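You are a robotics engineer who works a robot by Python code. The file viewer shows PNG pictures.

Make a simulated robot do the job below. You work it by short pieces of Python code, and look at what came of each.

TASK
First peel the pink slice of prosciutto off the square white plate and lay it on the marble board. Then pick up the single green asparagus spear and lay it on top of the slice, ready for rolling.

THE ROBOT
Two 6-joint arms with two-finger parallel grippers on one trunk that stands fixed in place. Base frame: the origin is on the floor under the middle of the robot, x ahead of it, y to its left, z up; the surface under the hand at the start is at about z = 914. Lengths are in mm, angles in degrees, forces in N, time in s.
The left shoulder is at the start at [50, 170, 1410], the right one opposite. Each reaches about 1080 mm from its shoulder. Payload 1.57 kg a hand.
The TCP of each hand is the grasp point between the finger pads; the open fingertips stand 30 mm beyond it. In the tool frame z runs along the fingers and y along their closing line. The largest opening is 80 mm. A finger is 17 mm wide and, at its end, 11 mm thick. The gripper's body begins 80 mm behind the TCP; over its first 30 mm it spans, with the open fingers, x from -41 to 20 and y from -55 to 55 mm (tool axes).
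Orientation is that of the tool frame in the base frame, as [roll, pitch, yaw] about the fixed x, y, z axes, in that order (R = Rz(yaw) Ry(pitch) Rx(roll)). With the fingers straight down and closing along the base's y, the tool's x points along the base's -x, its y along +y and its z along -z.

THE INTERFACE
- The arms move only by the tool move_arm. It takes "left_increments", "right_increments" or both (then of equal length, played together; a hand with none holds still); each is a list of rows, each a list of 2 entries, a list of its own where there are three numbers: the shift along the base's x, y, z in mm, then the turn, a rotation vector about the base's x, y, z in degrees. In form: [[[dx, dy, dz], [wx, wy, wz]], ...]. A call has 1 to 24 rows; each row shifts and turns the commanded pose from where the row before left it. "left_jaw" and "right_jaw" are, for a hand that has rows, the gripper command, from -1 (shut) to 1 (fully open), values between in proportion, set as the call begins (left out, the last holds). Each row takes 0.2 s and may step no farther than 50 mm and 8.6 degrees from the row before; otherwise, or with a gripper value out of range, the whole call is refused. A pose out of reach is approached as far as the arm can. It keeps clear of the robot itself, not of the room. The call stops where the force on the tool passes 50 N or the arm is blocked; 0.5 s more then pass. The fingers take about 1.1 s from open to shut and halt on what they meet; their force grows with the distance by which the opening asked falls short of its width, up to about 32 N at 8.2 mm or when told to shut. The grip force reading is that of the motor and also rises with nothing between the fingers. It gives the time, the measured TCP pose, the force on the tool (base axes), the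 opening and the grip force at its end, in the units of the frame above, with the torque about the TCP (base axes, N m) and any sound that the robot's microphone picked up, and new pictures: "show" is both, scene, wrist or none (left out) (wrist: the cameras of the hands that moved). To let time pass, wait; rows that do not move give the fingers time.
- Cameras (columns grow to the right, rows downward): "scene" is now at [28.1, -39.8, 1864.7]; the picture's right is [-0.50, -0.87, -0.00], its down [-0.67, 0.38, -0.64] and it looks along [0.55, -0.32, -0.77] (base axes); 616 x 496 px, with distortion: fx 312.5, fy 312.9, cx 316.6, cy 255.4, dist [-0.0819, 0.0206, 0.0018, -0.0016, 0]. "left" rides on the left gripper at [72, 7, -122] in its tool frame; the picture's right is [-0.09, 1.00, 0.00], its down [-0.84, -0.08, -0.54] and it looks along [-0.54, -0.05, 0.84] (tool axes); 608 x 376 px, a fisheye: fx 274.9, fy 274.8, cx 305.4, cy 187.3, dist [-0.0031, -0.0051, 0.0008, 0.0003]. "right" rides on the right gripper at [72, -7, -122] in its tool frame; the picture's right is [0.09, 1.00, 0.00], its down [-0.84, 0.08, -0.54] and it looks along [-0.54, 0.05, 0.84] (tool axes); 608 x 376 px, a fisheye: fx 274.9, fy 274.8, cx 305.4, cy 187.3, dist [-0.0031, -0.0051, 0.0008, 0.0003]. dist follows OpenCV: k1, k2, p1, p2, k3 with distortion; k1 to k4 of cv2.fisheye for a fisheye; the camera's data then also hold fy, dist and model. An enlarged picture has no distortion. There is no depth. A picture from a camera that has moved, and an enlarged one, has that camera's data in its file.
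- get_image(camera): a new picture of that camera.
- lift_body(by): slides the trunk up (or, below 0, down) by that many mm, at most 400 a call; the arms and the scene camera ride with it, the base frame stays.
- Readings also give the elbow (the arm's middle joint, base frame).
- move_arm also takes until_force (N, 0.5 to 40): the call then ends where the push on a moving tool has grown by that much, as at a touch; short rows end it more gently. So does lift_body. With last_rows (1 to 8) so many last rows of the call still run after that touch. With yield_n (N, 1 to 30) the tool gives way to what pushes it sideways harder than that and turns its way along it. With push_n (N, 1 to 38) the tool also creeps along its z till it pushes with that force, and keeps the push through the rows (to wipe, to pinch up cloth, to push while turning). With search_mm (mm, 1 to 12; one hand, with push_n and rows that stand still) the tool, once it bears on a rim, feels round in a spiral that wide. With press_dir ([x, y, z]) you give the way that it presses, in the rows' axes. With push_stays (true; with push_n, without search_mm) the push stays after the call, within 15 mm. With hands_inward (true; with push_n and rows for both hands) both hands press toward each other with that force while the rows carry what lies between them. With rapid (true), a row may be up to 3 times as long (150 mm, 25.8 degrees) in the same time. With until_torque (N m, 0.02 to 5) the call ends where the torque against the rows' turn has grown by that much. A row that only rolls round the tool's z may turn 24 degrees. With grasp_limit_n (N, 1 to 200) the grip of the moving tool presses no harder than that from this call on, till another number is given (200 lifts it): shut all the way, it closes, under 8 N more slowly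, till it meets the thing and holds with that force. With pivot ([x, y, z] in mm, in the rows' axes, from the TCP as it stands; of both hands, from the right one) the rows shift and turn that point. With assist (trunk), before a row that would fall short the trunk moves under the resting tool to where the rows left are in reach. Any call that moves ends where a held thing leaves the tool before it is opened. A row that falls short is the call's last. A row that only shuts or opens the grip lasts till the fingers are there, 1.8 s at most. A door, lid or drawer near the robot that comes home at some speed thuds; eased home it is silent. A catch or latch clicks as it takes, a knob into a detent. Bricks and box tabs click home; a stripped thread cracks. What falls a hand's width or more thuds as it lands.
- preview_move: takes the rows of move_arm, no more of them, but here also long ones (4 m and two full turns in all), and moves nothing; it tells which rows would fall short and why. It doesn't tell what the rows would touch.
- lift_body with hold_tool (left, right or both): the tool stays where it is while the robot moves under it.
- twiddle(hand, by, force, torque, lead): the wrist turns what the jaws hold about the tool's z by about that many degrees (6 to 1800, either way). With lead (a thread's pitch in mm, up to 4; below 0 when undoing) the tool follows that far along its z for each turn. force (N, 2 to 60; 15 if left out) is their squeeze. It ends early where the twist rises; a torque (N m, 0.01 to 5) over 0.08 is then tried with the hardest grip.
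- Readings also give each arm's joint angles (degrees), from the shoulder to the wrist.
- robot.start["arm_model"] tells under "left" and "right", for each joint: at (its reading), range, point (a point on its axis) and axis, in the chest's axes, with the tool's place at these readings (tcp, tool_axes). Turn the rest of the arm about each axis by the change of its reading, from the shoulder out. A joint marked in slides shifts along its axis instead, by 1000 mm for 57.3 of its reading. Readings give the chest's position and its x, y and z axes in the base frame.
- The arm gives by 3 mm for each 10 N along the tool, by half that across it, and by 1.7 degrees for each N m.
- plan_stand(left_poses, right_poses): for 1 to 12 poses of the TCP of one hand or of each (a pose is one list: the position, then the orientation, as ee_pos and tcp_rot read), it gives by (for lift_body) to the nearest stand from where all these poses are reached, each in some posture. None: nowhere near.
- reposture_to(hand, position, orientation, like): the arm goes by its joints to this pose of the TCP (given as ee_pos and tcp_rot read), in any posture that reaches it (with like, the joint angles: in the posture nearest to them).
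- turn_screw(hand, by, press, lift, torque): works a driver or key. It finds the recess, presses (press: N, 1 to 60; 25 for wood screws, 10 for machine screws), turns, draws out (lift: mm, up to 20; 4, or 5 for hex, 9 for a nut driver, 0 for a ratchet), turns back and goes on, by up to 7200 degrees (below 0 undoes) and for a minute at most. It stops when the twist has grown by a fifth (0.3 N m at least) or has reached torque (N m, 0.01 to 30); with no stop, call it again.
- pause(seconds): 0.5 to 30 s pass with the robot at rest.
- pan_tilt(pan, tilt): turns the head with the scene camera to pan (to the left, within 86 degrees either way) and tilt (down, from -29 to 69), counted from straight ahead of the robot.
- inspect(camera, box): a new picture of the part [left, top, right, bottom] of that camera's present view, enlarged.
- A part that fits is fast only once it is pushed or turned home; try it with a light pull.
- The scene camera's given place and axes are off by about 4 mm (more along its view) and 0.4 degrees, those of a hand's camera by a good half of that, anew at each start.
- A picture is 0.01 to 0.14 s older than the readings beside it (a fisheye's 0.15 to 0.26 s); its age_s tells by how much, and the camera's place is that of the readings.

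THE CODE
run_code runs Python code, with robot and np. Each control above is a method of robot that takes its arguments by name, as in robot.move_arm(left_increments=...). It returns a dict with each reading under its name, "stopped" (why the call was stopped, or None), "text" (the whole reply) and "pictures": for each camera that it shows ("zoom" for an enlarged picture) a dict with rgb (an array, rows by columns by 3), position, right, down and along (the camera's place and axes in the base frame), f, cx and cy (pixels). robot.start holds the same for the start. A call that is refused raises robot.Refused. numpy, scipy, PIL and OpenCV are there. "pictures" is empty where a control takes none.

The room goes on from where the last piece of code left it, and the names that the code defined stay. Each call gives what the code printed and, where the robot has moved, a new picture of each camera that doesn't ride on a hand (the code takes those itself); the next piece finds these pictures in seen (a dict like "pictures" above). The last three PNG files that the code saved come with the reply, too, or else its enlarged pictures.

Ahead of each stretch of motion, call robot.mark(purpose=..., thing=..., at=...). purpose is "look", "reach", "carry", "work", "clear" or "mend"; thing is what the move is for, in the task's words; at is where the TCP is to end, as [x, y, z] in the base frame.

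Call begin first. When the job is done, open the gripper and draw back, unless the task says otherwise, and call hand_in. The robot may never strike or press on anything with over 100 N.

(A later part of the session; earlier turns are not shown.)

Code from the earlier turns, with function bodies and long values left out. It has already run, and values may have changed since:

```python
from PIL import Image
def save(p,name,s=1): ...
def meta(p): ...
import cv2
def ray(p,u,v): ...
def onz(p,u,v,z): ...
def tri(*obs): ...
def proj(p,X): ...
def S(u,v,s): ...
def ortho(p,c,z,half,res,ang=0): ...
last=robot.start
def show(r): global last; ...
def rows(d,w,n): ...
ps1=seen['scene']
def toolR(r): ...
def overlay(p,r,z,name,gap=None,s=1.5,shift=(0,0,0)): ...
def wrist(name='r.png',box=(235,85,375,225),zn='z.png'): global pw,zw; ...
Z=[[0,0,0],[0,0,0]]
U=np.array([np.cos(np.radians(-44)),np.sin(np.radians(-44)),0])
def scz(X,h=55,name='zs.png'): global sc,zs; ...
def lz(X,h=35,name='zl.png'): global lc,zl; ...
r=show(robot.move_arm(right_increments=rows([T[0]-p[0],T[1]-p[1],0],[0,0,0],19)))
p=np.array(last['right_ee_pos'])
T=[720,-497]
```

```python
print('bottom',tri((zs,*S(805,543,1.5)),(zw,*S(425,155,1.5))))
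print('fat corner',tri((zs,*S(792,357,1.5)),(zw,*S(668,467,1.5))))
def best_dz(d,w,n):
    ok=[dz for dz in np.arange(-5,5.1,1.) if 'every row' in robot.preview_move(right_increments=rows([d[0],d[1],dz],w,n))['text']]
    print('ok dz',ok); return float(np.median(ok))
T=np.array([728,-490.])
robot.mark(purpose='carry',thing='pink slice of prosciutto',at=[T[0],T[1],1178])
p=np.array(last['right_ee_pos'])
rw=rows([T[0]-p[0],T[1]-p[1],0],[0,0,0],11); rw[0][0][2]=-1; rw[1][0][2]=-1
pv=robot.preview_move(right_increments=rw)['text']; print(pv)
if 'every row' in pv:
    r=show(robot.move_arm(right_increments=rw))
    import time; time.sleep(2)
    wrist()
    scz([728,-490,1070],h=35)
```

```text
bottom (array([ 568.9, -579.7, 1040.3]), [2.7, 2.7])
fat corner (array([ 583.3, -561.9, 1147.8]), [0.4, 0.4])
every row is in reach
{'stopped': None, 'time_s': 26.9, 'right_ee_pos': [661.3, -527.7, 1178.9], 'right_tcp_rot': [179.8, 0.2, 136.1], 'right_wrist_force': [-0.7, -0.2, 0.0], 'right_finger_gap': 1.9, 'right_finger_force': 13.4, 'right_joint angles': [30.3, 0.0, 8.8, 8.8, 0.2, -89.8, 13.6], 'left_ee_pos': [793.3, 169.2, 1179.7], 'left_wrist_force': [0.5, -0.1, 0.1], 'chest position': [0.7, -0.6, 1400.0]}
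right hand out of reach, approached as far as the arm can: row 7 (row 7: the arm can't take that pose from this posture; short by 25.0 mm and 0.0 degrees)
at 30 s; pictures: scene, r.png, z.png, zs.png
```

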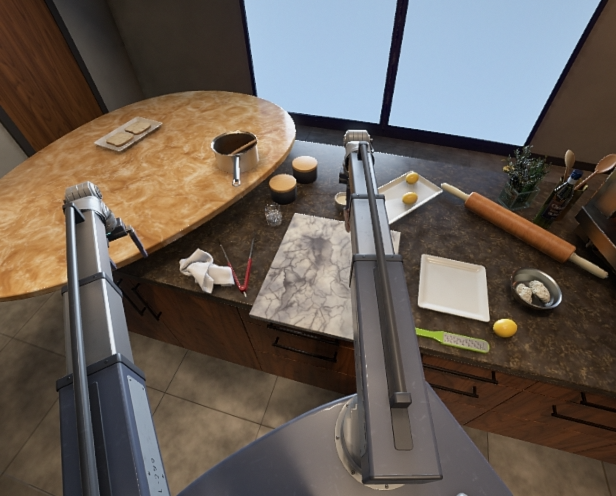

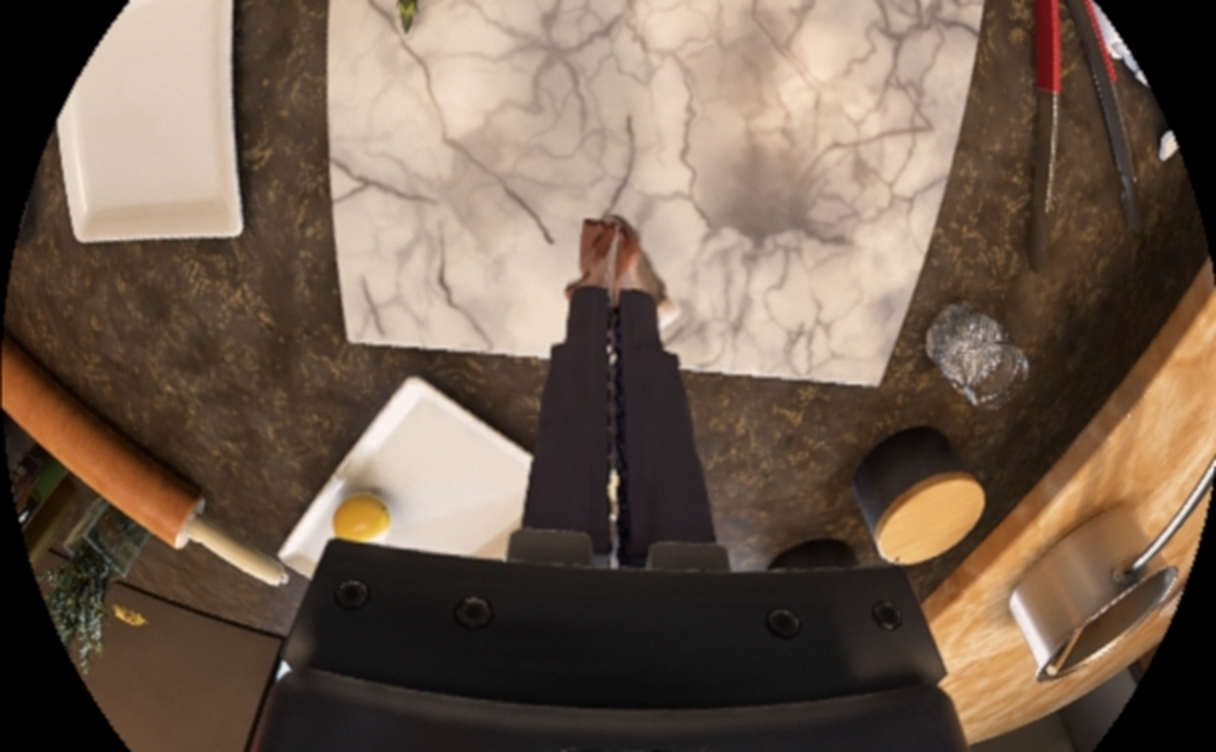

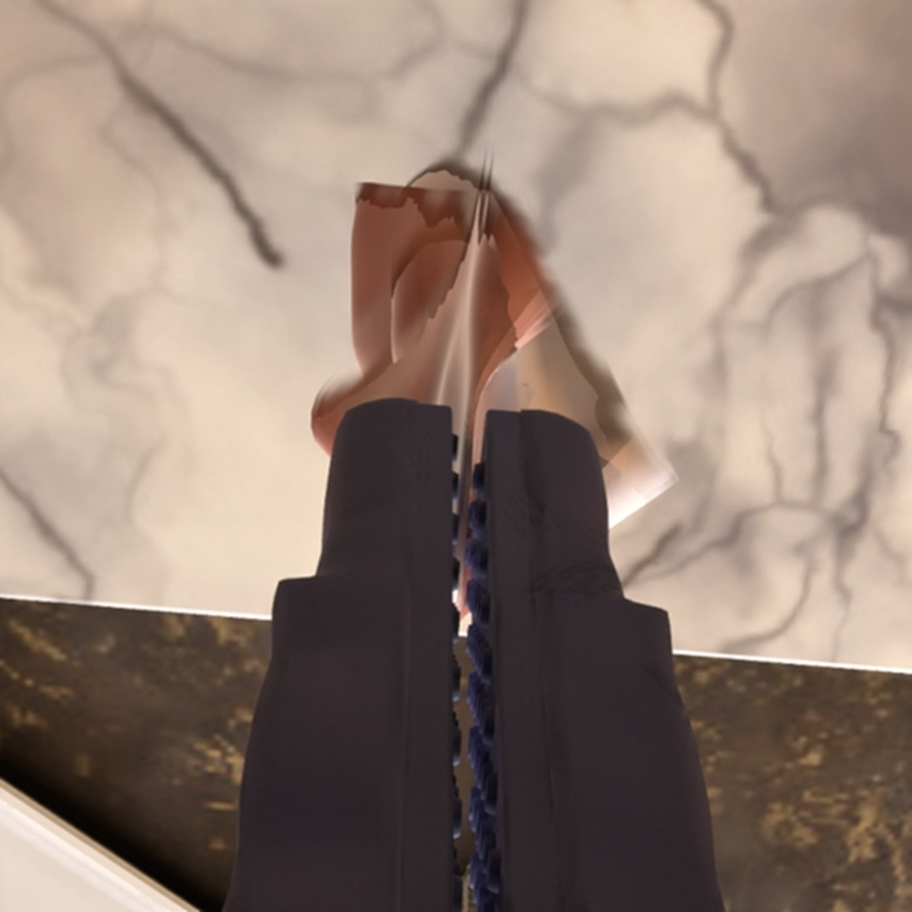

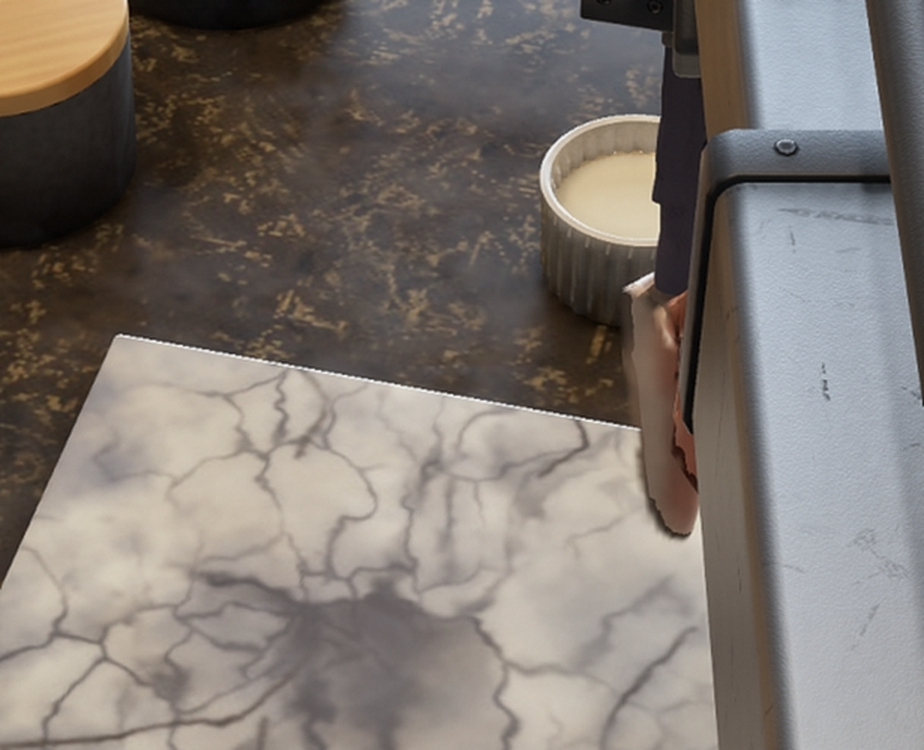

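```python
zq=robot.inspect(camera='right',box=[272,95,348,171])['pictures']['zoom']; save(zq,'zq.png',1.5)
scz([661,-527,1085],h=20)
for dz in np.arange(-5,5.1,1):
    rw=[[[0,0,float(dz)],[0,0,0]]]+rows(-U*150,[0,0,0],10)
    print(dz, robot.preview_move(right_increments=rw)['text'][:130])
import importlib.util
print([ (m,importlib.util.find_spec(m) is not None) for m in ('numba','matplotlib')])
```

```text
-5.0 right hand would fall short: row 1 (row 1: the arm can't take that pose from this posture; short by 5.0 mm and 0.0 degrees; no cle
-4.0 right hand would fall short: row 1 (row 1: the arm can't take that pose from this posture; short by 4.0 mm and 0.0 degrees; no cle
-3.0 right hand would fall short: row 1 (row 1: the arm can't take that pose from this posture; short by 3.0 mm and 0.0 degrees; no cle
-2.0 right hand would fall short: row 2 (row 2: the arm can't take that pose from this posture; short by 4.0 mm and 0.0 degrees; no cle
-1.0 right hand would fall short: row 3 (row 3: the arm can't take that pose from this posture; short by 11.0 mm and 0.0 degrees; no cl
0.0 right hand would fall short: row 5 (row 5: the arm can't take that pose from this posture; short by 11.0 mm and 0.0 degrees; no cl
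1.0 every row is in reach
2.0 every row is in reach
3.0 every row is in reach
4.0 right hand would fall short: row 1 (row 1: the arm can't take that pose from this posture; short by 4.0 mm and 0.0 degrees; no cle
5.0 right hand would fall short: row 1 (row 1: the arm can't take that pose from this posture; short by 5.0 mm and 0.0 degrees; no cle
[('numba', False), ('matplotlib', False)]
at 32 s; pictures: scene, zq.png, zs.png
```

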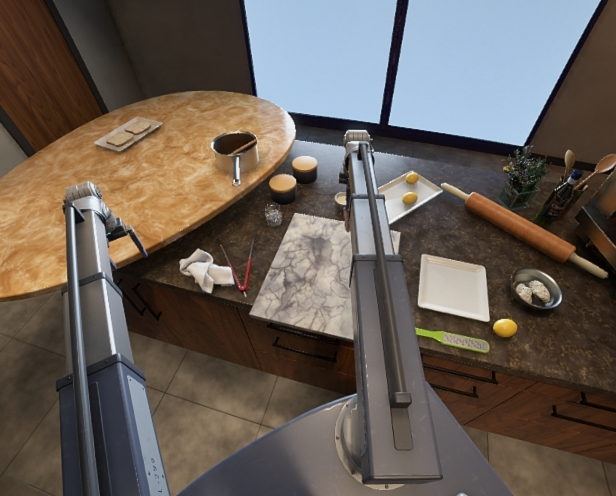

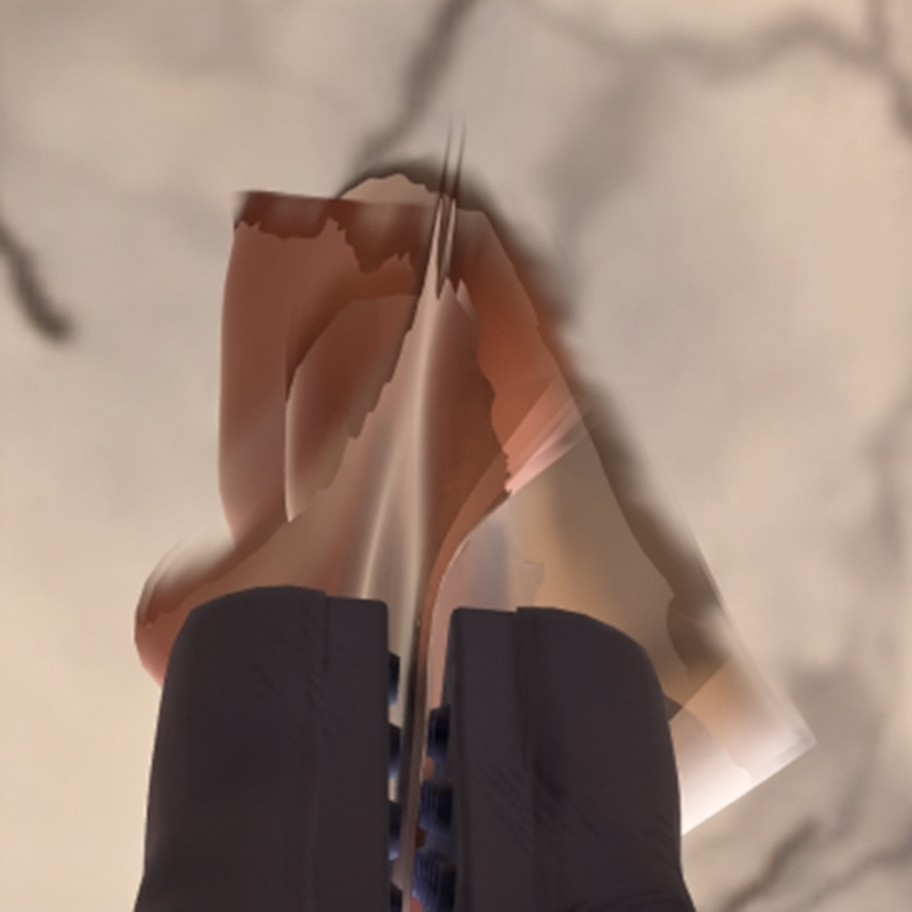

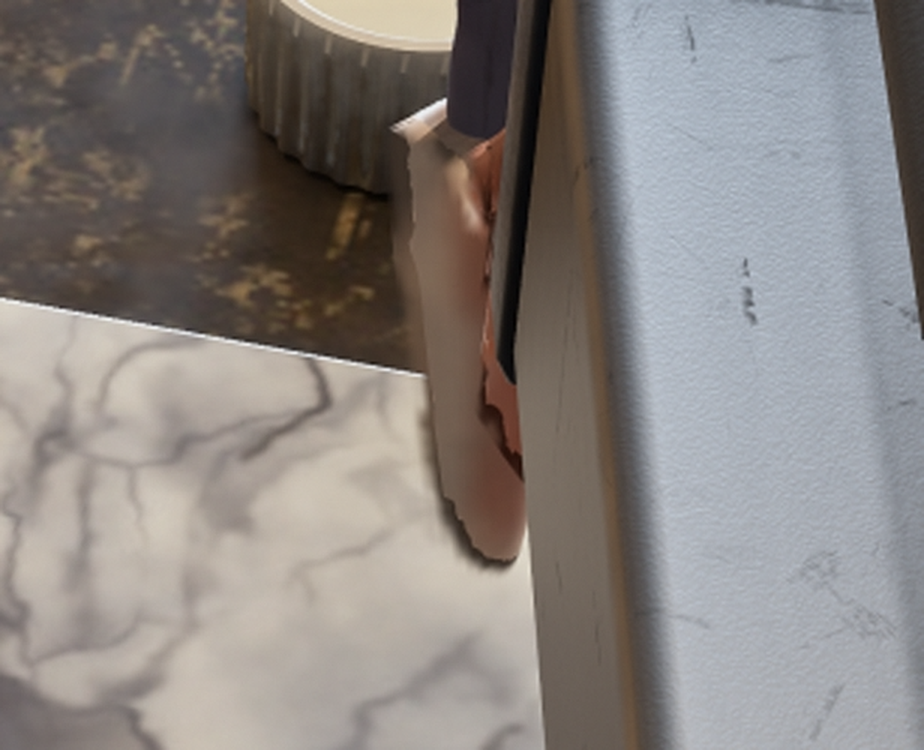

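```python
import re
def pvs(rw):
    t=robot.preview_move(right_increments=rw)['text']
    if 'every' in t: return 'ok'
    m=re.search(r'short: row ([^(]*)\(.*?short by ([\d.]+) mm and ([\d.]+)',t)
    return f"{m.group(1).strip()}:{m.group(2)}/{m.group(3)}" if m else t
V=np.array([-U[1],U[0],0])
for dz in np.arange(-3,4.1,0.5):
    f=[[[0,0,float(dz)],[0,0,0]]]
    print(dz,'| still',pvs(f+[Z]*20),'| in10',pvs(f+rows(-U*150,[0,0,0],10)),'| in20',pvs(f+rows(-U*150,[0,0,0],20)),'| out',pvs(f+rows(U*100,[0,0,0],10)),'| left',pvs(f+rows(V*150,[0,0,0],10)),'| right',pvs(f+rows(-V*150,[0,0,0],10)))
```

```text
-3.0 | still 1:3.0/0.0 | in10 1:3.0/0.0 | in20 1:3.0/0.0 | out 1:3.0/0.0 | left 1:3.0/0.0 | right 1:3.0/0.0
-2.5 | still ok | in10 ok | in20 ok | out ok | left ok | right ok
-2.0 | still ok | in10 2:4.0/0.0 | in20 ok | out 2:4.0/0.0 | left 2:5.0/0.0 | right 2:4.0/0.0
-1.5 | still ok | in10 3:12.0/0.0 | in20 3:4.0/0.0 | out 3:7.0/0.0 | left 3:12.0/0.0 | right 3:10.0/0.0
-1.0 | still ok | in10 3:11.0/0.0 | in20 4:5.0/0.0 | out 3:7.0/0.0 | left 3:12.0/0.0 | right 3:10.0/0.0
-0.5 | still ok | in10 5:21.0/0.0 | in20 5:7.0/0.0 | out 5:14.0/0.0 | left 5:20.0/0.0 | right 5:23.0/0.0
0.0 | still ok | in10 5:11.0/0.0 | in20 9:11.0/0.0 | out 5:7.0/0.0 | left 5:10.0/0.0 | right 5:12.0/0.0
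0.5 | still ok | in10 ok | in20 ok | out ok | left ok | right ok
1.0 | still ok | in10 ok | in20 ok | out ok | left ok | right ok
1.5 | still ok | in10 ok | in20 ok | out ok | left ok | right ok
2.0 | still ok | in10 ok | in20 ok | out ok | left ok | right ok
2.5 | still ok | in10 ok | in20 ok | out ok | left ok | right ok
3.0 | still ok | in10 ok | in20 ok | out ok | left ok | right ok
3.5 | still 1:3.0/0.0 | in10 1:3.0/0.0 | in20 1:3.0/0.0 | out 1:3.0/0.0 | left 1:3.0/0.0 | right 1:3.0/0.0
4.0 | still 1:4.0/0.0 | in10 1:4.0/0.0 | in20 1:4.0/0.0 | out 1:4.0/0.0 | left 1:4.0/0.0 | right 1:4.0/0.0
at 32 s; pictures: scene
```

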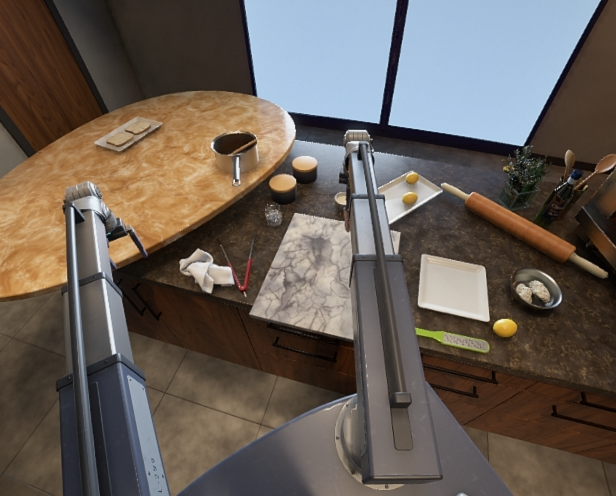

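```python
P0=np.array(last['right_ee_pos'])
def rel(X): 
    d=np.array(X)-P0; return np.round([d@U,d@V,d[2]+30],1)
for nm,a,b in [('bottom',(498,568),(400,160)),('bottom inner',(500,560),(400,175)),('fat corner',(391,129),(817,744)),('step',(444,495),(483,212)),('red notch',(484,402),(372,272)),('red notch2',(508,452),(335,222))]:
    X,e=tri((zs,*S(*a,1.5)),(zq,*S(*b,1.5))); print(nm,X,e,rel(X))
for b in [(400,160),(237,192),(430,205),(140,630),(450,285)]:
    print(b,[rel(onz(zq,*S(*b,1.5),z)).tolist() for z in (1149,1100,1050,1000)])
for a in [(498,568),(484,402),(522,480)]:
    print(a,[rel(onz(zs,*S(*a,1.5),z)).tolist() for z in (1100,1050,1000)])
```

```text
bottom [ 662.5 -534.5 1031. ] [4.3, 4.3] [   5.6   -4.1 -117.9]
bottom inner [ 663.1 -535.1 1032.4] [4.4, 4.4] [   6.4   -4.1 -116.5]
fat corner [ 678.6 -514.4 1142. ] [1.9, 1.9] [ 3.2 21.6 -6.9]
step [ 666.9 -526.1 1051.4] [1.7, 1.7] [  2.9   5.  -97.5]
red notch [ 658.3 -528.6 1082.2] [0.2, 0.2] [ -1.5  -2.7 -66.7]
red notch2 [ 656.1 -532.2 1069.1] [1.6, 1.6] [ -0.6  -6.8 -79.8]
(400, 160) [[-29.1, -3.2, 0.1], [-14.9, -1.7, -48.9], [-0.4, -0.3, -98.9], [14.1, 1.2, -148.9]]
(237, 192) [[-26.8, -10.9, 0.1], [-11.8, -12.0, -48.9], [3.4, -13.1, -98.9], [18.6, -14.2, -148.9]]
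(430, 205) [[-27.0, -1.5, 0.1], [-12.1, 0.5, -48.9], [3.0, 2.5, -98.9], [18.2, 4.5, -148.9]]
(140, 630) [[-3.1, -14.5, 0.1], [19.5, -16.8, -48.9], [42.5, -19.1, -98.9], [65.5, -21.4, -148.9]]
(450, 285) [[-23.1, -0.1, 0.1], [-7.0, 2.3, -48.9], [9.4, 4.8, -98.9], [25.9, 7.2, -148.9]]
(498, 568) [[-61.0, -15.0, -48.9], [-12.5, -10.2, -98.9], [36.1, -5.3, -148.9]]
(484, 402) [[-19.8, -4.9, -48.9], [31.5, 0.6, -98.9], [82.7, 6.1, -148.9]]
(522, 480) [[-38.0, -15.3, -48.9], [12.0, -10.4, -98.9], [62.1, -5.6, -148.9]]
at 32 s; pictures: none, as the robot has not moved
```

```python
import time, os
print(os.cpu_count())
src='''
import numpy as np, scipy.sparse as sp
from scipy.spatial.transform import Rotation as Rot
class Cloth:
    # mm, s ; unit areal mass ; axes u,v,z
    def __init__(s,Lg=12.,mu=0.6,nu=16,nv=11,ridge_rest=False,oval=True):
        s.nu,s.nv,s.mu=nu,nv,mu
        us=np.linspace(-24,156,nu); X=np.zeros((nu,nv,3)); c=nv//2
        for i,u in enumerate(us):
            t=(u-66)/92; hw=42*(max(1-abs(t)**3,0.2)**.5 if oval else 1)
            h=9*min(1,(170-u)/90)
            for j in range(nv):
                k=j-c
                if k==0: X[i,j]=[u,0,h]
                else:
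                    w=hw*(0.9 if k>0 else 1.08)
                    X[i,j]=[u,np.sign(k)*(6+(w-6)*(abs(k)-1)/(c-1)),0]
        s.x=X.reshape(-1,3).copy(); s.v=np.zeros_like(s.x); n=len(s.x)
        T=[]
        for i in range(nu-1):
            for j in range(nv-1):
                a,b,cc,d=i*nv+j,(i+1)*nv+j,(i+1)*nv+j+1,i*nv+j+1
                T+= [(a,b,cc),(a,cc,d)] if (i+j)%2 else [(a,b,d),(b,cc,d)]
        s.T=np.array(T); E={}
        for t in T:
            for k in range(3): E.setdefault(tuple(sorted((t[k],t[(k+1)%3]))),[]).append(t[(k+2)%3])
        s.E=np.array(list(E)); s.H=np.array([(o[0],o[1],e[0],e[1]) for e,o in E.items() if len(o)==2])
        s.L=np.linalg.norm(s.x[s.E[:,0]]-s.x[s.E[:,1]],axis=1)
        ar=np.linalg.norm(np.cross(s.x[s.T[:,1]]-s.x[s.T[:,0]],s.x[s.T[:,2]]-s.x[s.T[:,0]]),axis=1)/2
        s.m=ar.sum()/n; ne=len(s.E); nh=len(s.H)
        s.D=sp.csr_matrix((np.r_[np.ones(ne),-np.ones(ne)],(np.r_[np.arange(ne),np.arange(ne)],s.E.T.ravel())),shape=(ne,n)); s.Dt=s.D.T.tocsr()
        s.SH=sp.csr_matrix((np.ones(4*nh),(s.H.T.ravel(),np.arange(4*nh))),shape=(n,4*nh))
        th,_,w=s.hinge(); s.kb=9810*Lg**3*w; s.th0=th*(1. if ridge_rest else 0.); s.thp=th
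        s.dt=3e-4; s.k=0.35*s.m/s.dt**2
        s.pin=np.array([i*nv+c+k for i in np.where(abs(us-4)<10)[0] for k in(-1,0,1)]); s.loc=s.x[s.pin].copy(); s.held=True
        s.pose=np.zeros(6)
    def hinge(s):
        def cr(a,b): return a[:,[1,2,0]]*b[:,[2,0,1]]-a[:,[2,0,1]]*b[:,[1,2,0]]
        dot=lambda a,b:np.einsum('ij,ij->i',a,b)
        x1,x2,x3,x4=(s.x[s.H[:,k]] for k in range(4))
        e=x4-x3; a3=x1-x3;a4=x1-x4;b3=x2-x3;b4=x2-x4
        N1=cr(a3,a4);N2=cr(b4,b3); le=np.sqrt(dot(e,e)); n1=dot(N1,N1);n2=dot(N2,N2); eh=e/le[:,None]
        A=N1/n1[:,None];B=N2/n2[:,None]
        th=np.arctan2(dot(cr(N1,N2),eh),dot(N1,N2))
        u=[le[:,None]*A,le[:,None]*B,dot(a4,eh)[:,None]*A+dot(b4,eh)[:,None]*B,-dot(a3,eh)[:,None]*A-dot(b3,eh)[:,None]*B]
        return th,u,le**2/(np.sqrt(n1)+np.sqrt(n2))*2
    def go(s,pose,T,close=None):
        p0=s.pose.copy(); pose=np.array(pose,float); n=int(T/s.dt); l0=s.loc.copy()
        for i in range(n):
            a=(1-np.cos(np.pi*(i+1)/n))/2; p=p0+(pose-p0)*a
            if close: s.loc=l0*[1,1-a*0.85,1]+np.where(l0[:,2:]>1,a*1.7,0)*[0,0,1]
            d=s.D@s.x; l=np.sqrt(np.einsum('ij,ij->i',d,d)); dv=s.D@s.v
            f=-(s.Dt@((s.k*(l-s.L)/l)[:,None]*d+dv*s.m*15))
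            if i%2==0:
                th,u,_=s.hinge(); th=s.thp+(th-s.thp+np.pi)%(2*np.pi)-np.pi; s.thp=th
                q=(s.kb*(th-s.th0))[:,None]; fb=s.SH@np.concatenate([q*k for k in u])
            s.v+=s.dt*((f+fb)/s.m-4*s.v); s.v[:,2]-=9810*s.dt
            vn=np.maximum(-s.x[:,2]/s.dt-s.v[:,2],0); s.v[:,2]+=vn
            vt=np.hypot(s.v[:,0],s.v[:,1])+1e-9; s.v[:,:2]*=np.maximum(1-s.mu*vn/vt,0)[:,None]
            if s.held:
                if i%4==0: R=Rot.from_rotvec(p[3:],degrees=True).as_matrix()
                s.v[s.pin]=(s.loc@R.T+p[:3]-s.x[s.pin])/s.dt*0.1
            s.x+=s.dt*s.v
        s.pose=pose; return s
'''
open('cl.py','w').write(src)
import importlib,sys; sys.path.insert(0,'.'); import cl; importlib.reload(cl)
def draw(c,label=''):
    out=[]
    ctr=(c.x.max(0)+c.x.min(0))/2
    for a,b,dp in (([0,-1,0],[0,0,-1],[1,0,0]),([1,0,0],[0,0,-1],[0,1,0]),([1,0,0],[0,-1,0],[0,0,-1])):
        im=np.full((240,240,3),255,np.uint8); X=c.x-ctr
        uv=np.stack([X@np.array(a),X@np.array(b)],1)*1.2+120
        N=np.cross(X[c.T[:,1]]-X[c.T[:,0]],X[c.T[:,2]]-X[c.T[:,0]]); N/=np.linalg.norm(N,axis=1)[:,None]
        for k in np.argsort(-(X[c.T].mean(1)@np.array(dp))):
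            s_=N[k]@np.array(dp); col=np.array([240,110,110] if s_<0 else [110,150,240])*(0.5+0.5*abs(s_))
            cv2.fillConvexPoly(im,uv[c.T[k]].round().astype(np.int32),tuple(int(q) for q in col))
        out.append(im)
    im=np.hstack(out); cv2.putText(im,label,(2,12),0,0.45,(0,0,0)); return im
t=time.time()
c=cl.Cloth(Lg=8.); c.go([0]*6,.3,close=True); i0=draw(c); c.go([0,0,45,0,0,0],.5); i1=draw(c); c.go([0,0,200,0,0,0],1.2); c.go([0,0,200,0,0,0],.8)
print(time.time()-t, c.x.min(0),c.x.max(0))
Image.fromarray(np.vstack([i0,i1,draw(c)])).save('sim.png')
```

```text
2
1.3681137561798096 [-20.37729739 -16.70681196  75.87700601] [ 46.6759274   30.03877692 210.7       ]
at 32 s; pictures: sim.png
```

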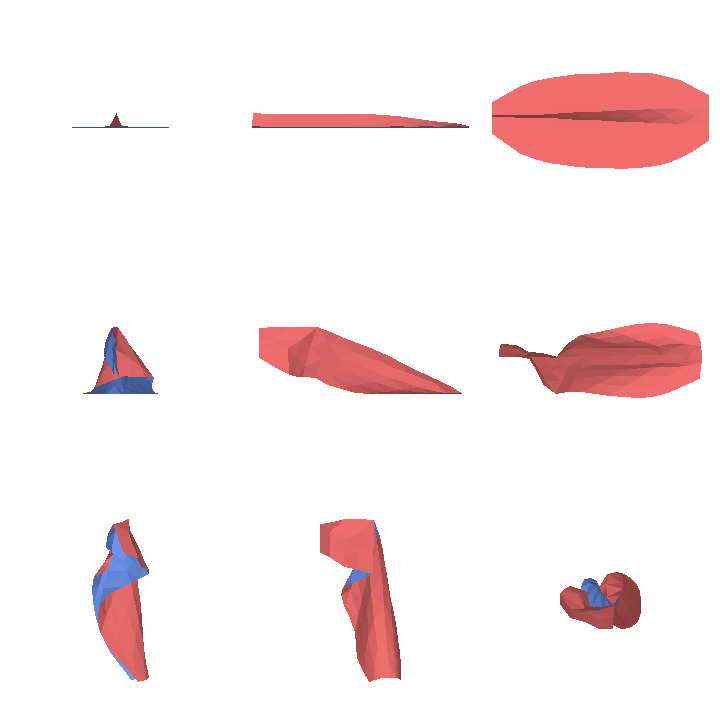

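```python
src2=src.replace("            s.v+=s.dt*((f+fb)/s.m-4*s.v)","""            if i%12==0:
                if not hasattr(s,'Q'):
                    nt=len(s.T); s.Q=sp.vstack([sp.eye(len(s.x)),sp.csr_matrix((np.full(3*nt,1/3),(np.repeat(np.arange(nt),3),s.T.ravel())),shape=(nt,len(s.x)))]).tocsr()
                    s.g=s.Q@np.array([(a_,b_) for a_ in range(s.nu) for b_ in range(s.nv)],float)
                pr=cKDTree(s.Q@s.x).query_pairs(6,output_type='ndarray')
                pr=pr[np.abs(s.g[pr[:,0]]-s.g[pr[:,1]]).max(1)>3.1]
                C=(s.Q[pr[:,0]]-s.Q[pr[:,1]]) if len(pr) else None
                Ct=C.T.tocsr() if C is not None else None
            if C is not None:
                dd=C@s.x; ll=np.sqrt((dd*dd).sum(1)); f+=Ct@(dd*(np.maximum(4.5-ll,0)/ll*s.k*0.03)[:,None])
            s.v+=s.dt*((f+fb)/s.m-4*s.v)""").replace("class Cloth","from scipy.spatial import cKDTree\nclass Cloth")
open('cl.py','w').write(src2); importlib.reload(cl)
import copy
def cover(c):
    im=np.zeros((800,800),np.uint8); uv=((c.x[:,:2]-c.x[:,:2].mean(0))*3+400)
    for t in c.T: cv2.fillConvexPoly(im,uv[t].round().astype(np.int32),1)
    return im.sum()/9/(c.m*len(c.x))
hang={}; ims=[]
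t=time.time()
for key in [(6.,False),(9.,False),(12.,False),(9.,True)]:
    c=cl.Cloth(Lg=key[0],ridge_rest=key[1]); c.go([0]*6,.3,close=True); c0=cover(c); c.go([0,0,45,0,0,0],.5); c.go([0,0,200,0,0,0],1.2); c.go([0,0,200,0,0,0],.6)
    hang[key]=c
    d=copy.deepcopy(c); d.go([0,0,200,0,75,0],1.2); d.go([0,0,200,0,75,0],.6)
    ims.append(np.hstack([draw(c,f'{key} {c0:.2f} len {200-c.x[:,2].min():.0f}'),draw(d,f'tilt75 len {200-d.x[:,2].min():.0f}')]))
print(time.time()-t)
Image.fromarray(np.vstack(ims)).save('sim.png')
```

```text
Traceback (most recent call last):
  File "code20", line 13, in <module>
    open('cl.py','w').write(src2); importlib.reload(cl)
                                   ~~~~~~~~~~~~~~~~^^^^
ImportError: module cl not in sys.modules
at 32 s; pictures: none, as the robot has not moved
```

```python
NS={}; exec(src2,NS); Cloth=NS['Cloth']
import copy
def cover(c):
    im=np.zeros((800,800),np.uint8); uv=((c.x[:,:2]-c.x[:,:2].mean(0))*3+400)
    for t in c.T: cv2.fillConvexPoly(im,uv[t].round().astype(np.int32),1)
    return im.sum()/9/(c.m*len(c.x))
hang={}; ims=[]
t=time.time()
for key in [(6.,False),(9.,False),(12.,False),(9.,True)]:
    c=Cloth(Lg=key[0],ridge_rest=key[1]); c.go([0]*6,.3,close=True); c0=cover(c); c.go([0,0,45,0,0,0],.5); c.go([0,0,200,0,0,0],1.2); c.go([0,0,200,0,0,0],.6)
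    hang[key]=c
    d=copy.deepcopy(c); d.go([0,0,200,0,75,0],1.2); d.go([0,0,200,0,75,0],.6)
    ims.append(np.hstack([draw(c,f'{key} {c0:.2f} len {200-c.x[:,2].min():.0f}'),draw(d,f'tilt75 len {200-d.x[:,2].min():.0f}')]))
print(time.time()-t)
Image.fromarray(np.vstack(ims)).save('sim.png')
```

```text
11.49747920036316
at 32 s; pictures: sim.png
```

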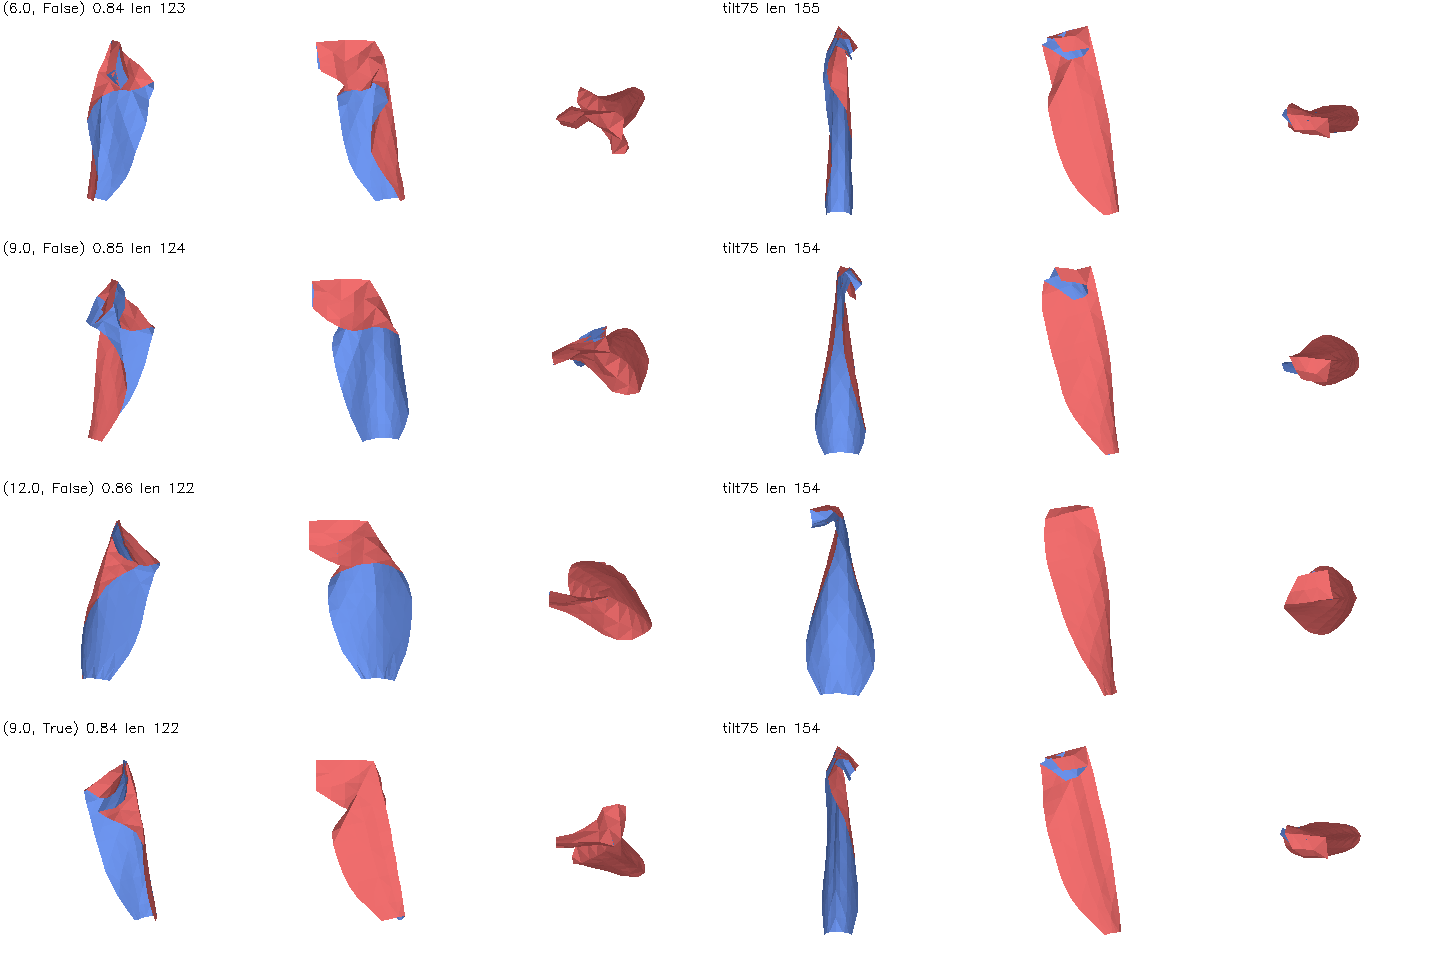

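```python
def fin(d):
    d.held=False; d.go(d.pose,.5); return d
def stair(c,dirn=0,steps=((105,35),(75,40),(45,40),(20,35),(3,0))):
    d=copy.deepcopy(c); s=0; e=-np.array([np.cos(np.radians(dirn)),np.sin(np.radians(dirn))])
    for z,h in steps:
        d.go([*(e*s),z,0,0,0],.7); s+=h
        if h: d.go([*(e*s),z,0,0,0],.7)
    return fin(d)
def tiltlay(c,t0=75,L=190):
    d=copy.deepcopy(c); H=lambda a:3+250*(1-np.cos(np.radians(a)))
    d.go([0,0,200,0,t0,0],1.2); d.go([0,0,H(t0),0,t0,0],.8)
    for k in np.linspace(0,1,13)[1:]:
        z=3+(H(t0)-3)*(1-k)**1.3; a=np.degrees(np.arccos(1-(z-3)/250)); d.go([-L*k,0,z,0,a,0],.3)
    return fin(d)
ims=[];t=time.time()
for key,c in hang.items():
    row=[]
    for nm,d in (('stair',stair(c)),('stair+40',stair(c,40)),('stair-40',stair(c,-40)),('tilt',tiltlay(c))):
        im=draw(d)[:,480:].copy(); cv2.putText(im,f'{key} {nm} {cover(d):.2f}',(2,12),0,0.42,(0,0,0)); row.append(im)
    ims.append(np.hstack(row))
print(time.time()-t)
Image.fromarray(np.vstack(ims)).save('sim.png')
```

```text
68.13645100593567
at 32 s; pictures: sim.png
```

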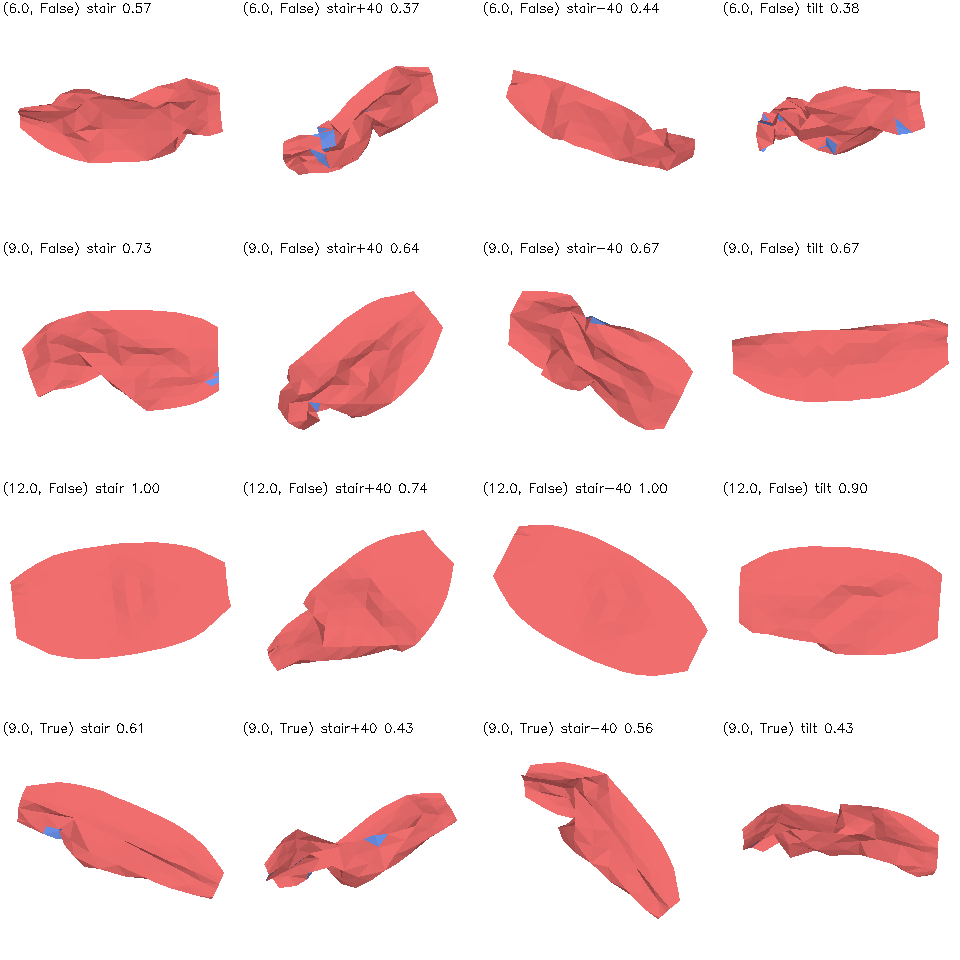

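```python
for key in [(7.5,False),(10.5,False)]:
    c=Cloth(Lg=key[0],ridge_rest=key[1]); c.go([0]*6,.3,close=True); c.go([0,0,45,0,0,0],.5); c.go([0,0,200,0,0,0],1.2); c.go([0,0,200,0,0,0],.6); hang[key]=c
var={'long':(0,((105,50),(80,50),(55,50),(30,50),(12,30),(3,0))),
     'few':(0,((95,70),(55,80),(15,60),(3,0))),
     'long+15':(15,((105,50),(75,60),(45,60),(15,50),(3,0))),
     'long-15':(-15,((105,50),(75,60),(45,60),(15,50),(3,0)))}
ims=[];t=time.time()
for key in [(6.,False),(7.5,False),(9.,False),(10.5,False),(9.,True)]:
    c=hang[key]; row=[draw(c)[:,:240]]
    for nm,(a,st) in var.items():
        d=stair(c,a,st)
        im=draw(d)[:,480:].copy(); cv2.putText(im,f'{key} {nm} {cover(d):.2f}',(2,12),0,0.42,(0,0,0)); row.append(im)
    ims.append(np.hstack(row))
print(time.time()-t)
Image.fromarray(np.vstack(ims)).save('sim.png')
```

```text
88.38785815238953
at 32 s; pictures: sim.png
```

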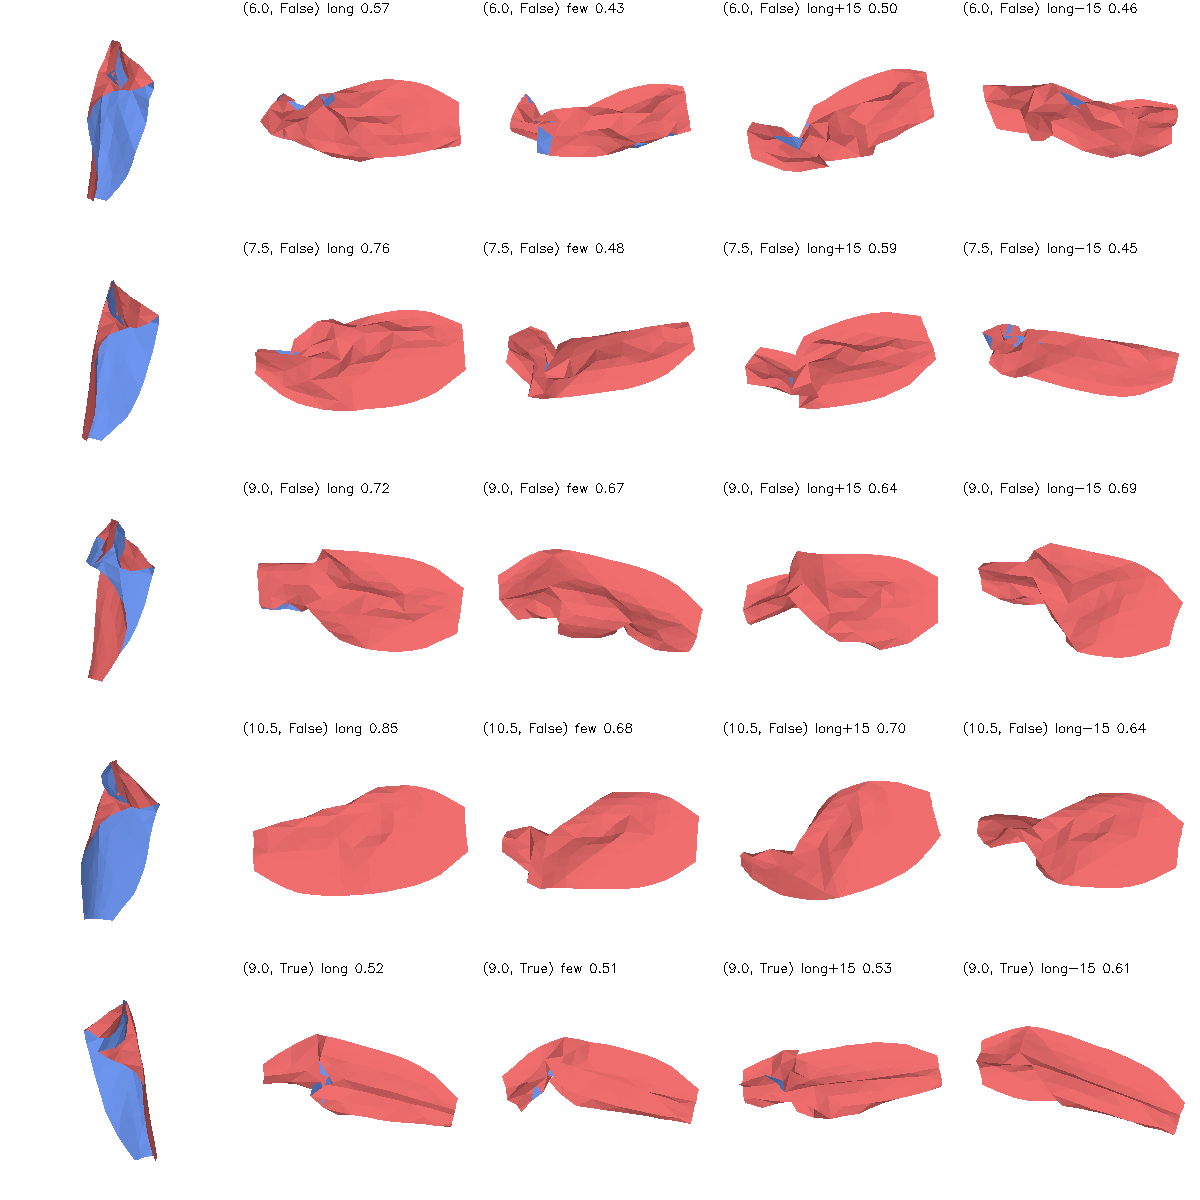

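```python
def mv(d,w=(0,0,0),n=5,**kw):
    def mk(dz,n):
        rw=rows([d[0],d[1],0],w,n); rw[0][0][2]+=float(dz); return rw
    g=np.arange(-3,3.01,0.5)
    ok=np.array([all(pvs(mk(dz,k))=='ok' for k in {n,min(24,2*n),24}) for dz in g])
    sc_=[min([abs(dz-b) for b in g[~ok]]+[1.5])-0.05*abs(dz) if o else -9 for dz,o in zip(g,ok)]
    dz=g[int(np.argmax(sc_))]; print('ok',g[ok],'dz',dz)
    return show(robot.move_arm(right_increments=mk(dz,n),**kw))
END=P0-U*215
robot.mark(purpose='carry',thing='pink slice of prosciutto',at=[END[0],END[1],970])
r=show(robot.lift_body(by=-106))
r=mv(-U*45)
r=show(robot.lift_body(by=-25))
r=mv(-U*45)
wrist(box=(225,85,385,245))
scz(np.array(r['right_ee_pos'])+U*40+[0,0,-90],h=32)
```

```text
{'stopped': None, 'time_s': 33.6, 'right_ee_pos': [660.6, -526.0, 1072.5], 'right_tcp_rot': [179.8, 0.1, 136.1], 'right_wrist_force': [-0.8, 0.4, -0.7], 'right_finger_gap': 1.9, 'right_finger_force': 13.7, 'right_joint angles': [30.2, 0.0, 8.8, 8.8, 0.1, -89.8, 13.7], 'left_ee_pos': [792.3, 169.6, 1072.9], 'left_wrist_force': [0.1, -0.3, -0.6], 'chest position': [0.7, -0.7, 1292.3]}
ok [-1.5 -1.  -0.5  0.   0.5  1. ] dz 0.0
{'stopped': None, 'time_s': 35.8, 'right_ee_pos': [629.6, -494.6, 1072.4], 'right_tcp_rot': [179.8, 0.2, 136.1], 'right_wrist_force': [-0.1, -0.9, 0.3], 'right_finger_gap': 1.9, 'right_finger_force': 13.2, 'right_joint angles': [29.3, 0.0, 7.5, 7.5, 0.1, -89.7, 14.6], 'left_ee_pos': [792.2, 169.6, 1073.0], 'left_wrist_force': [0.3, -0.4, 0.4], 'chest position': [0.6, -0.6, 1292.4]}
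{'stopped': None, 'time_s': 36.6, 'right_ee_pos': [628.8, -494.6, 1046.3], 'right_tcp_rot': [179.8, 0.1, 136.1], 'right_wrist_force': [-0.7, 0.6, 0.6], 'right_finger_gap': 1.9, 'right_finger_force': 13.7, 'right_joint angles': [29.3, 0.0, 7.5, 7.5, 0.1, -89.8, 14.6], 'left_ee_pos': [794.6, 170.2, 1046.8], 'left_wrist_force': [-0.3, -1.0, -0.3], 'chest position': [0.5, -0.5, 1269.0]}
ok [-1.5 -1.  -0.5  0.   0.5  1. ] dz 0.0
{'stopped': None, 'time_s': 38.6, 'right_ee_pos': [597.4, -463.9, 1047.4], 'right_tcp_rot': [179.8, 0.1, 136.1], 'right_wrist_force': [-0.2, -0.4, 0.2], 'right_finger_gap': 1.9, 'right_finger_force': 13.6, 'right_joint angles': [28.3, 0.0, 6.3, 6.3, 0.1, -89.8, 15.6], 'left_ee_pos': [793.4, 170.4, 1048.2], 'left_wrist_force': [0.1, -0.1, 0.2], 'chest position': [0.2, -1.3, 1269.2]}
at 39 s; pictures: scene, r.png, z.png, zs.png
```

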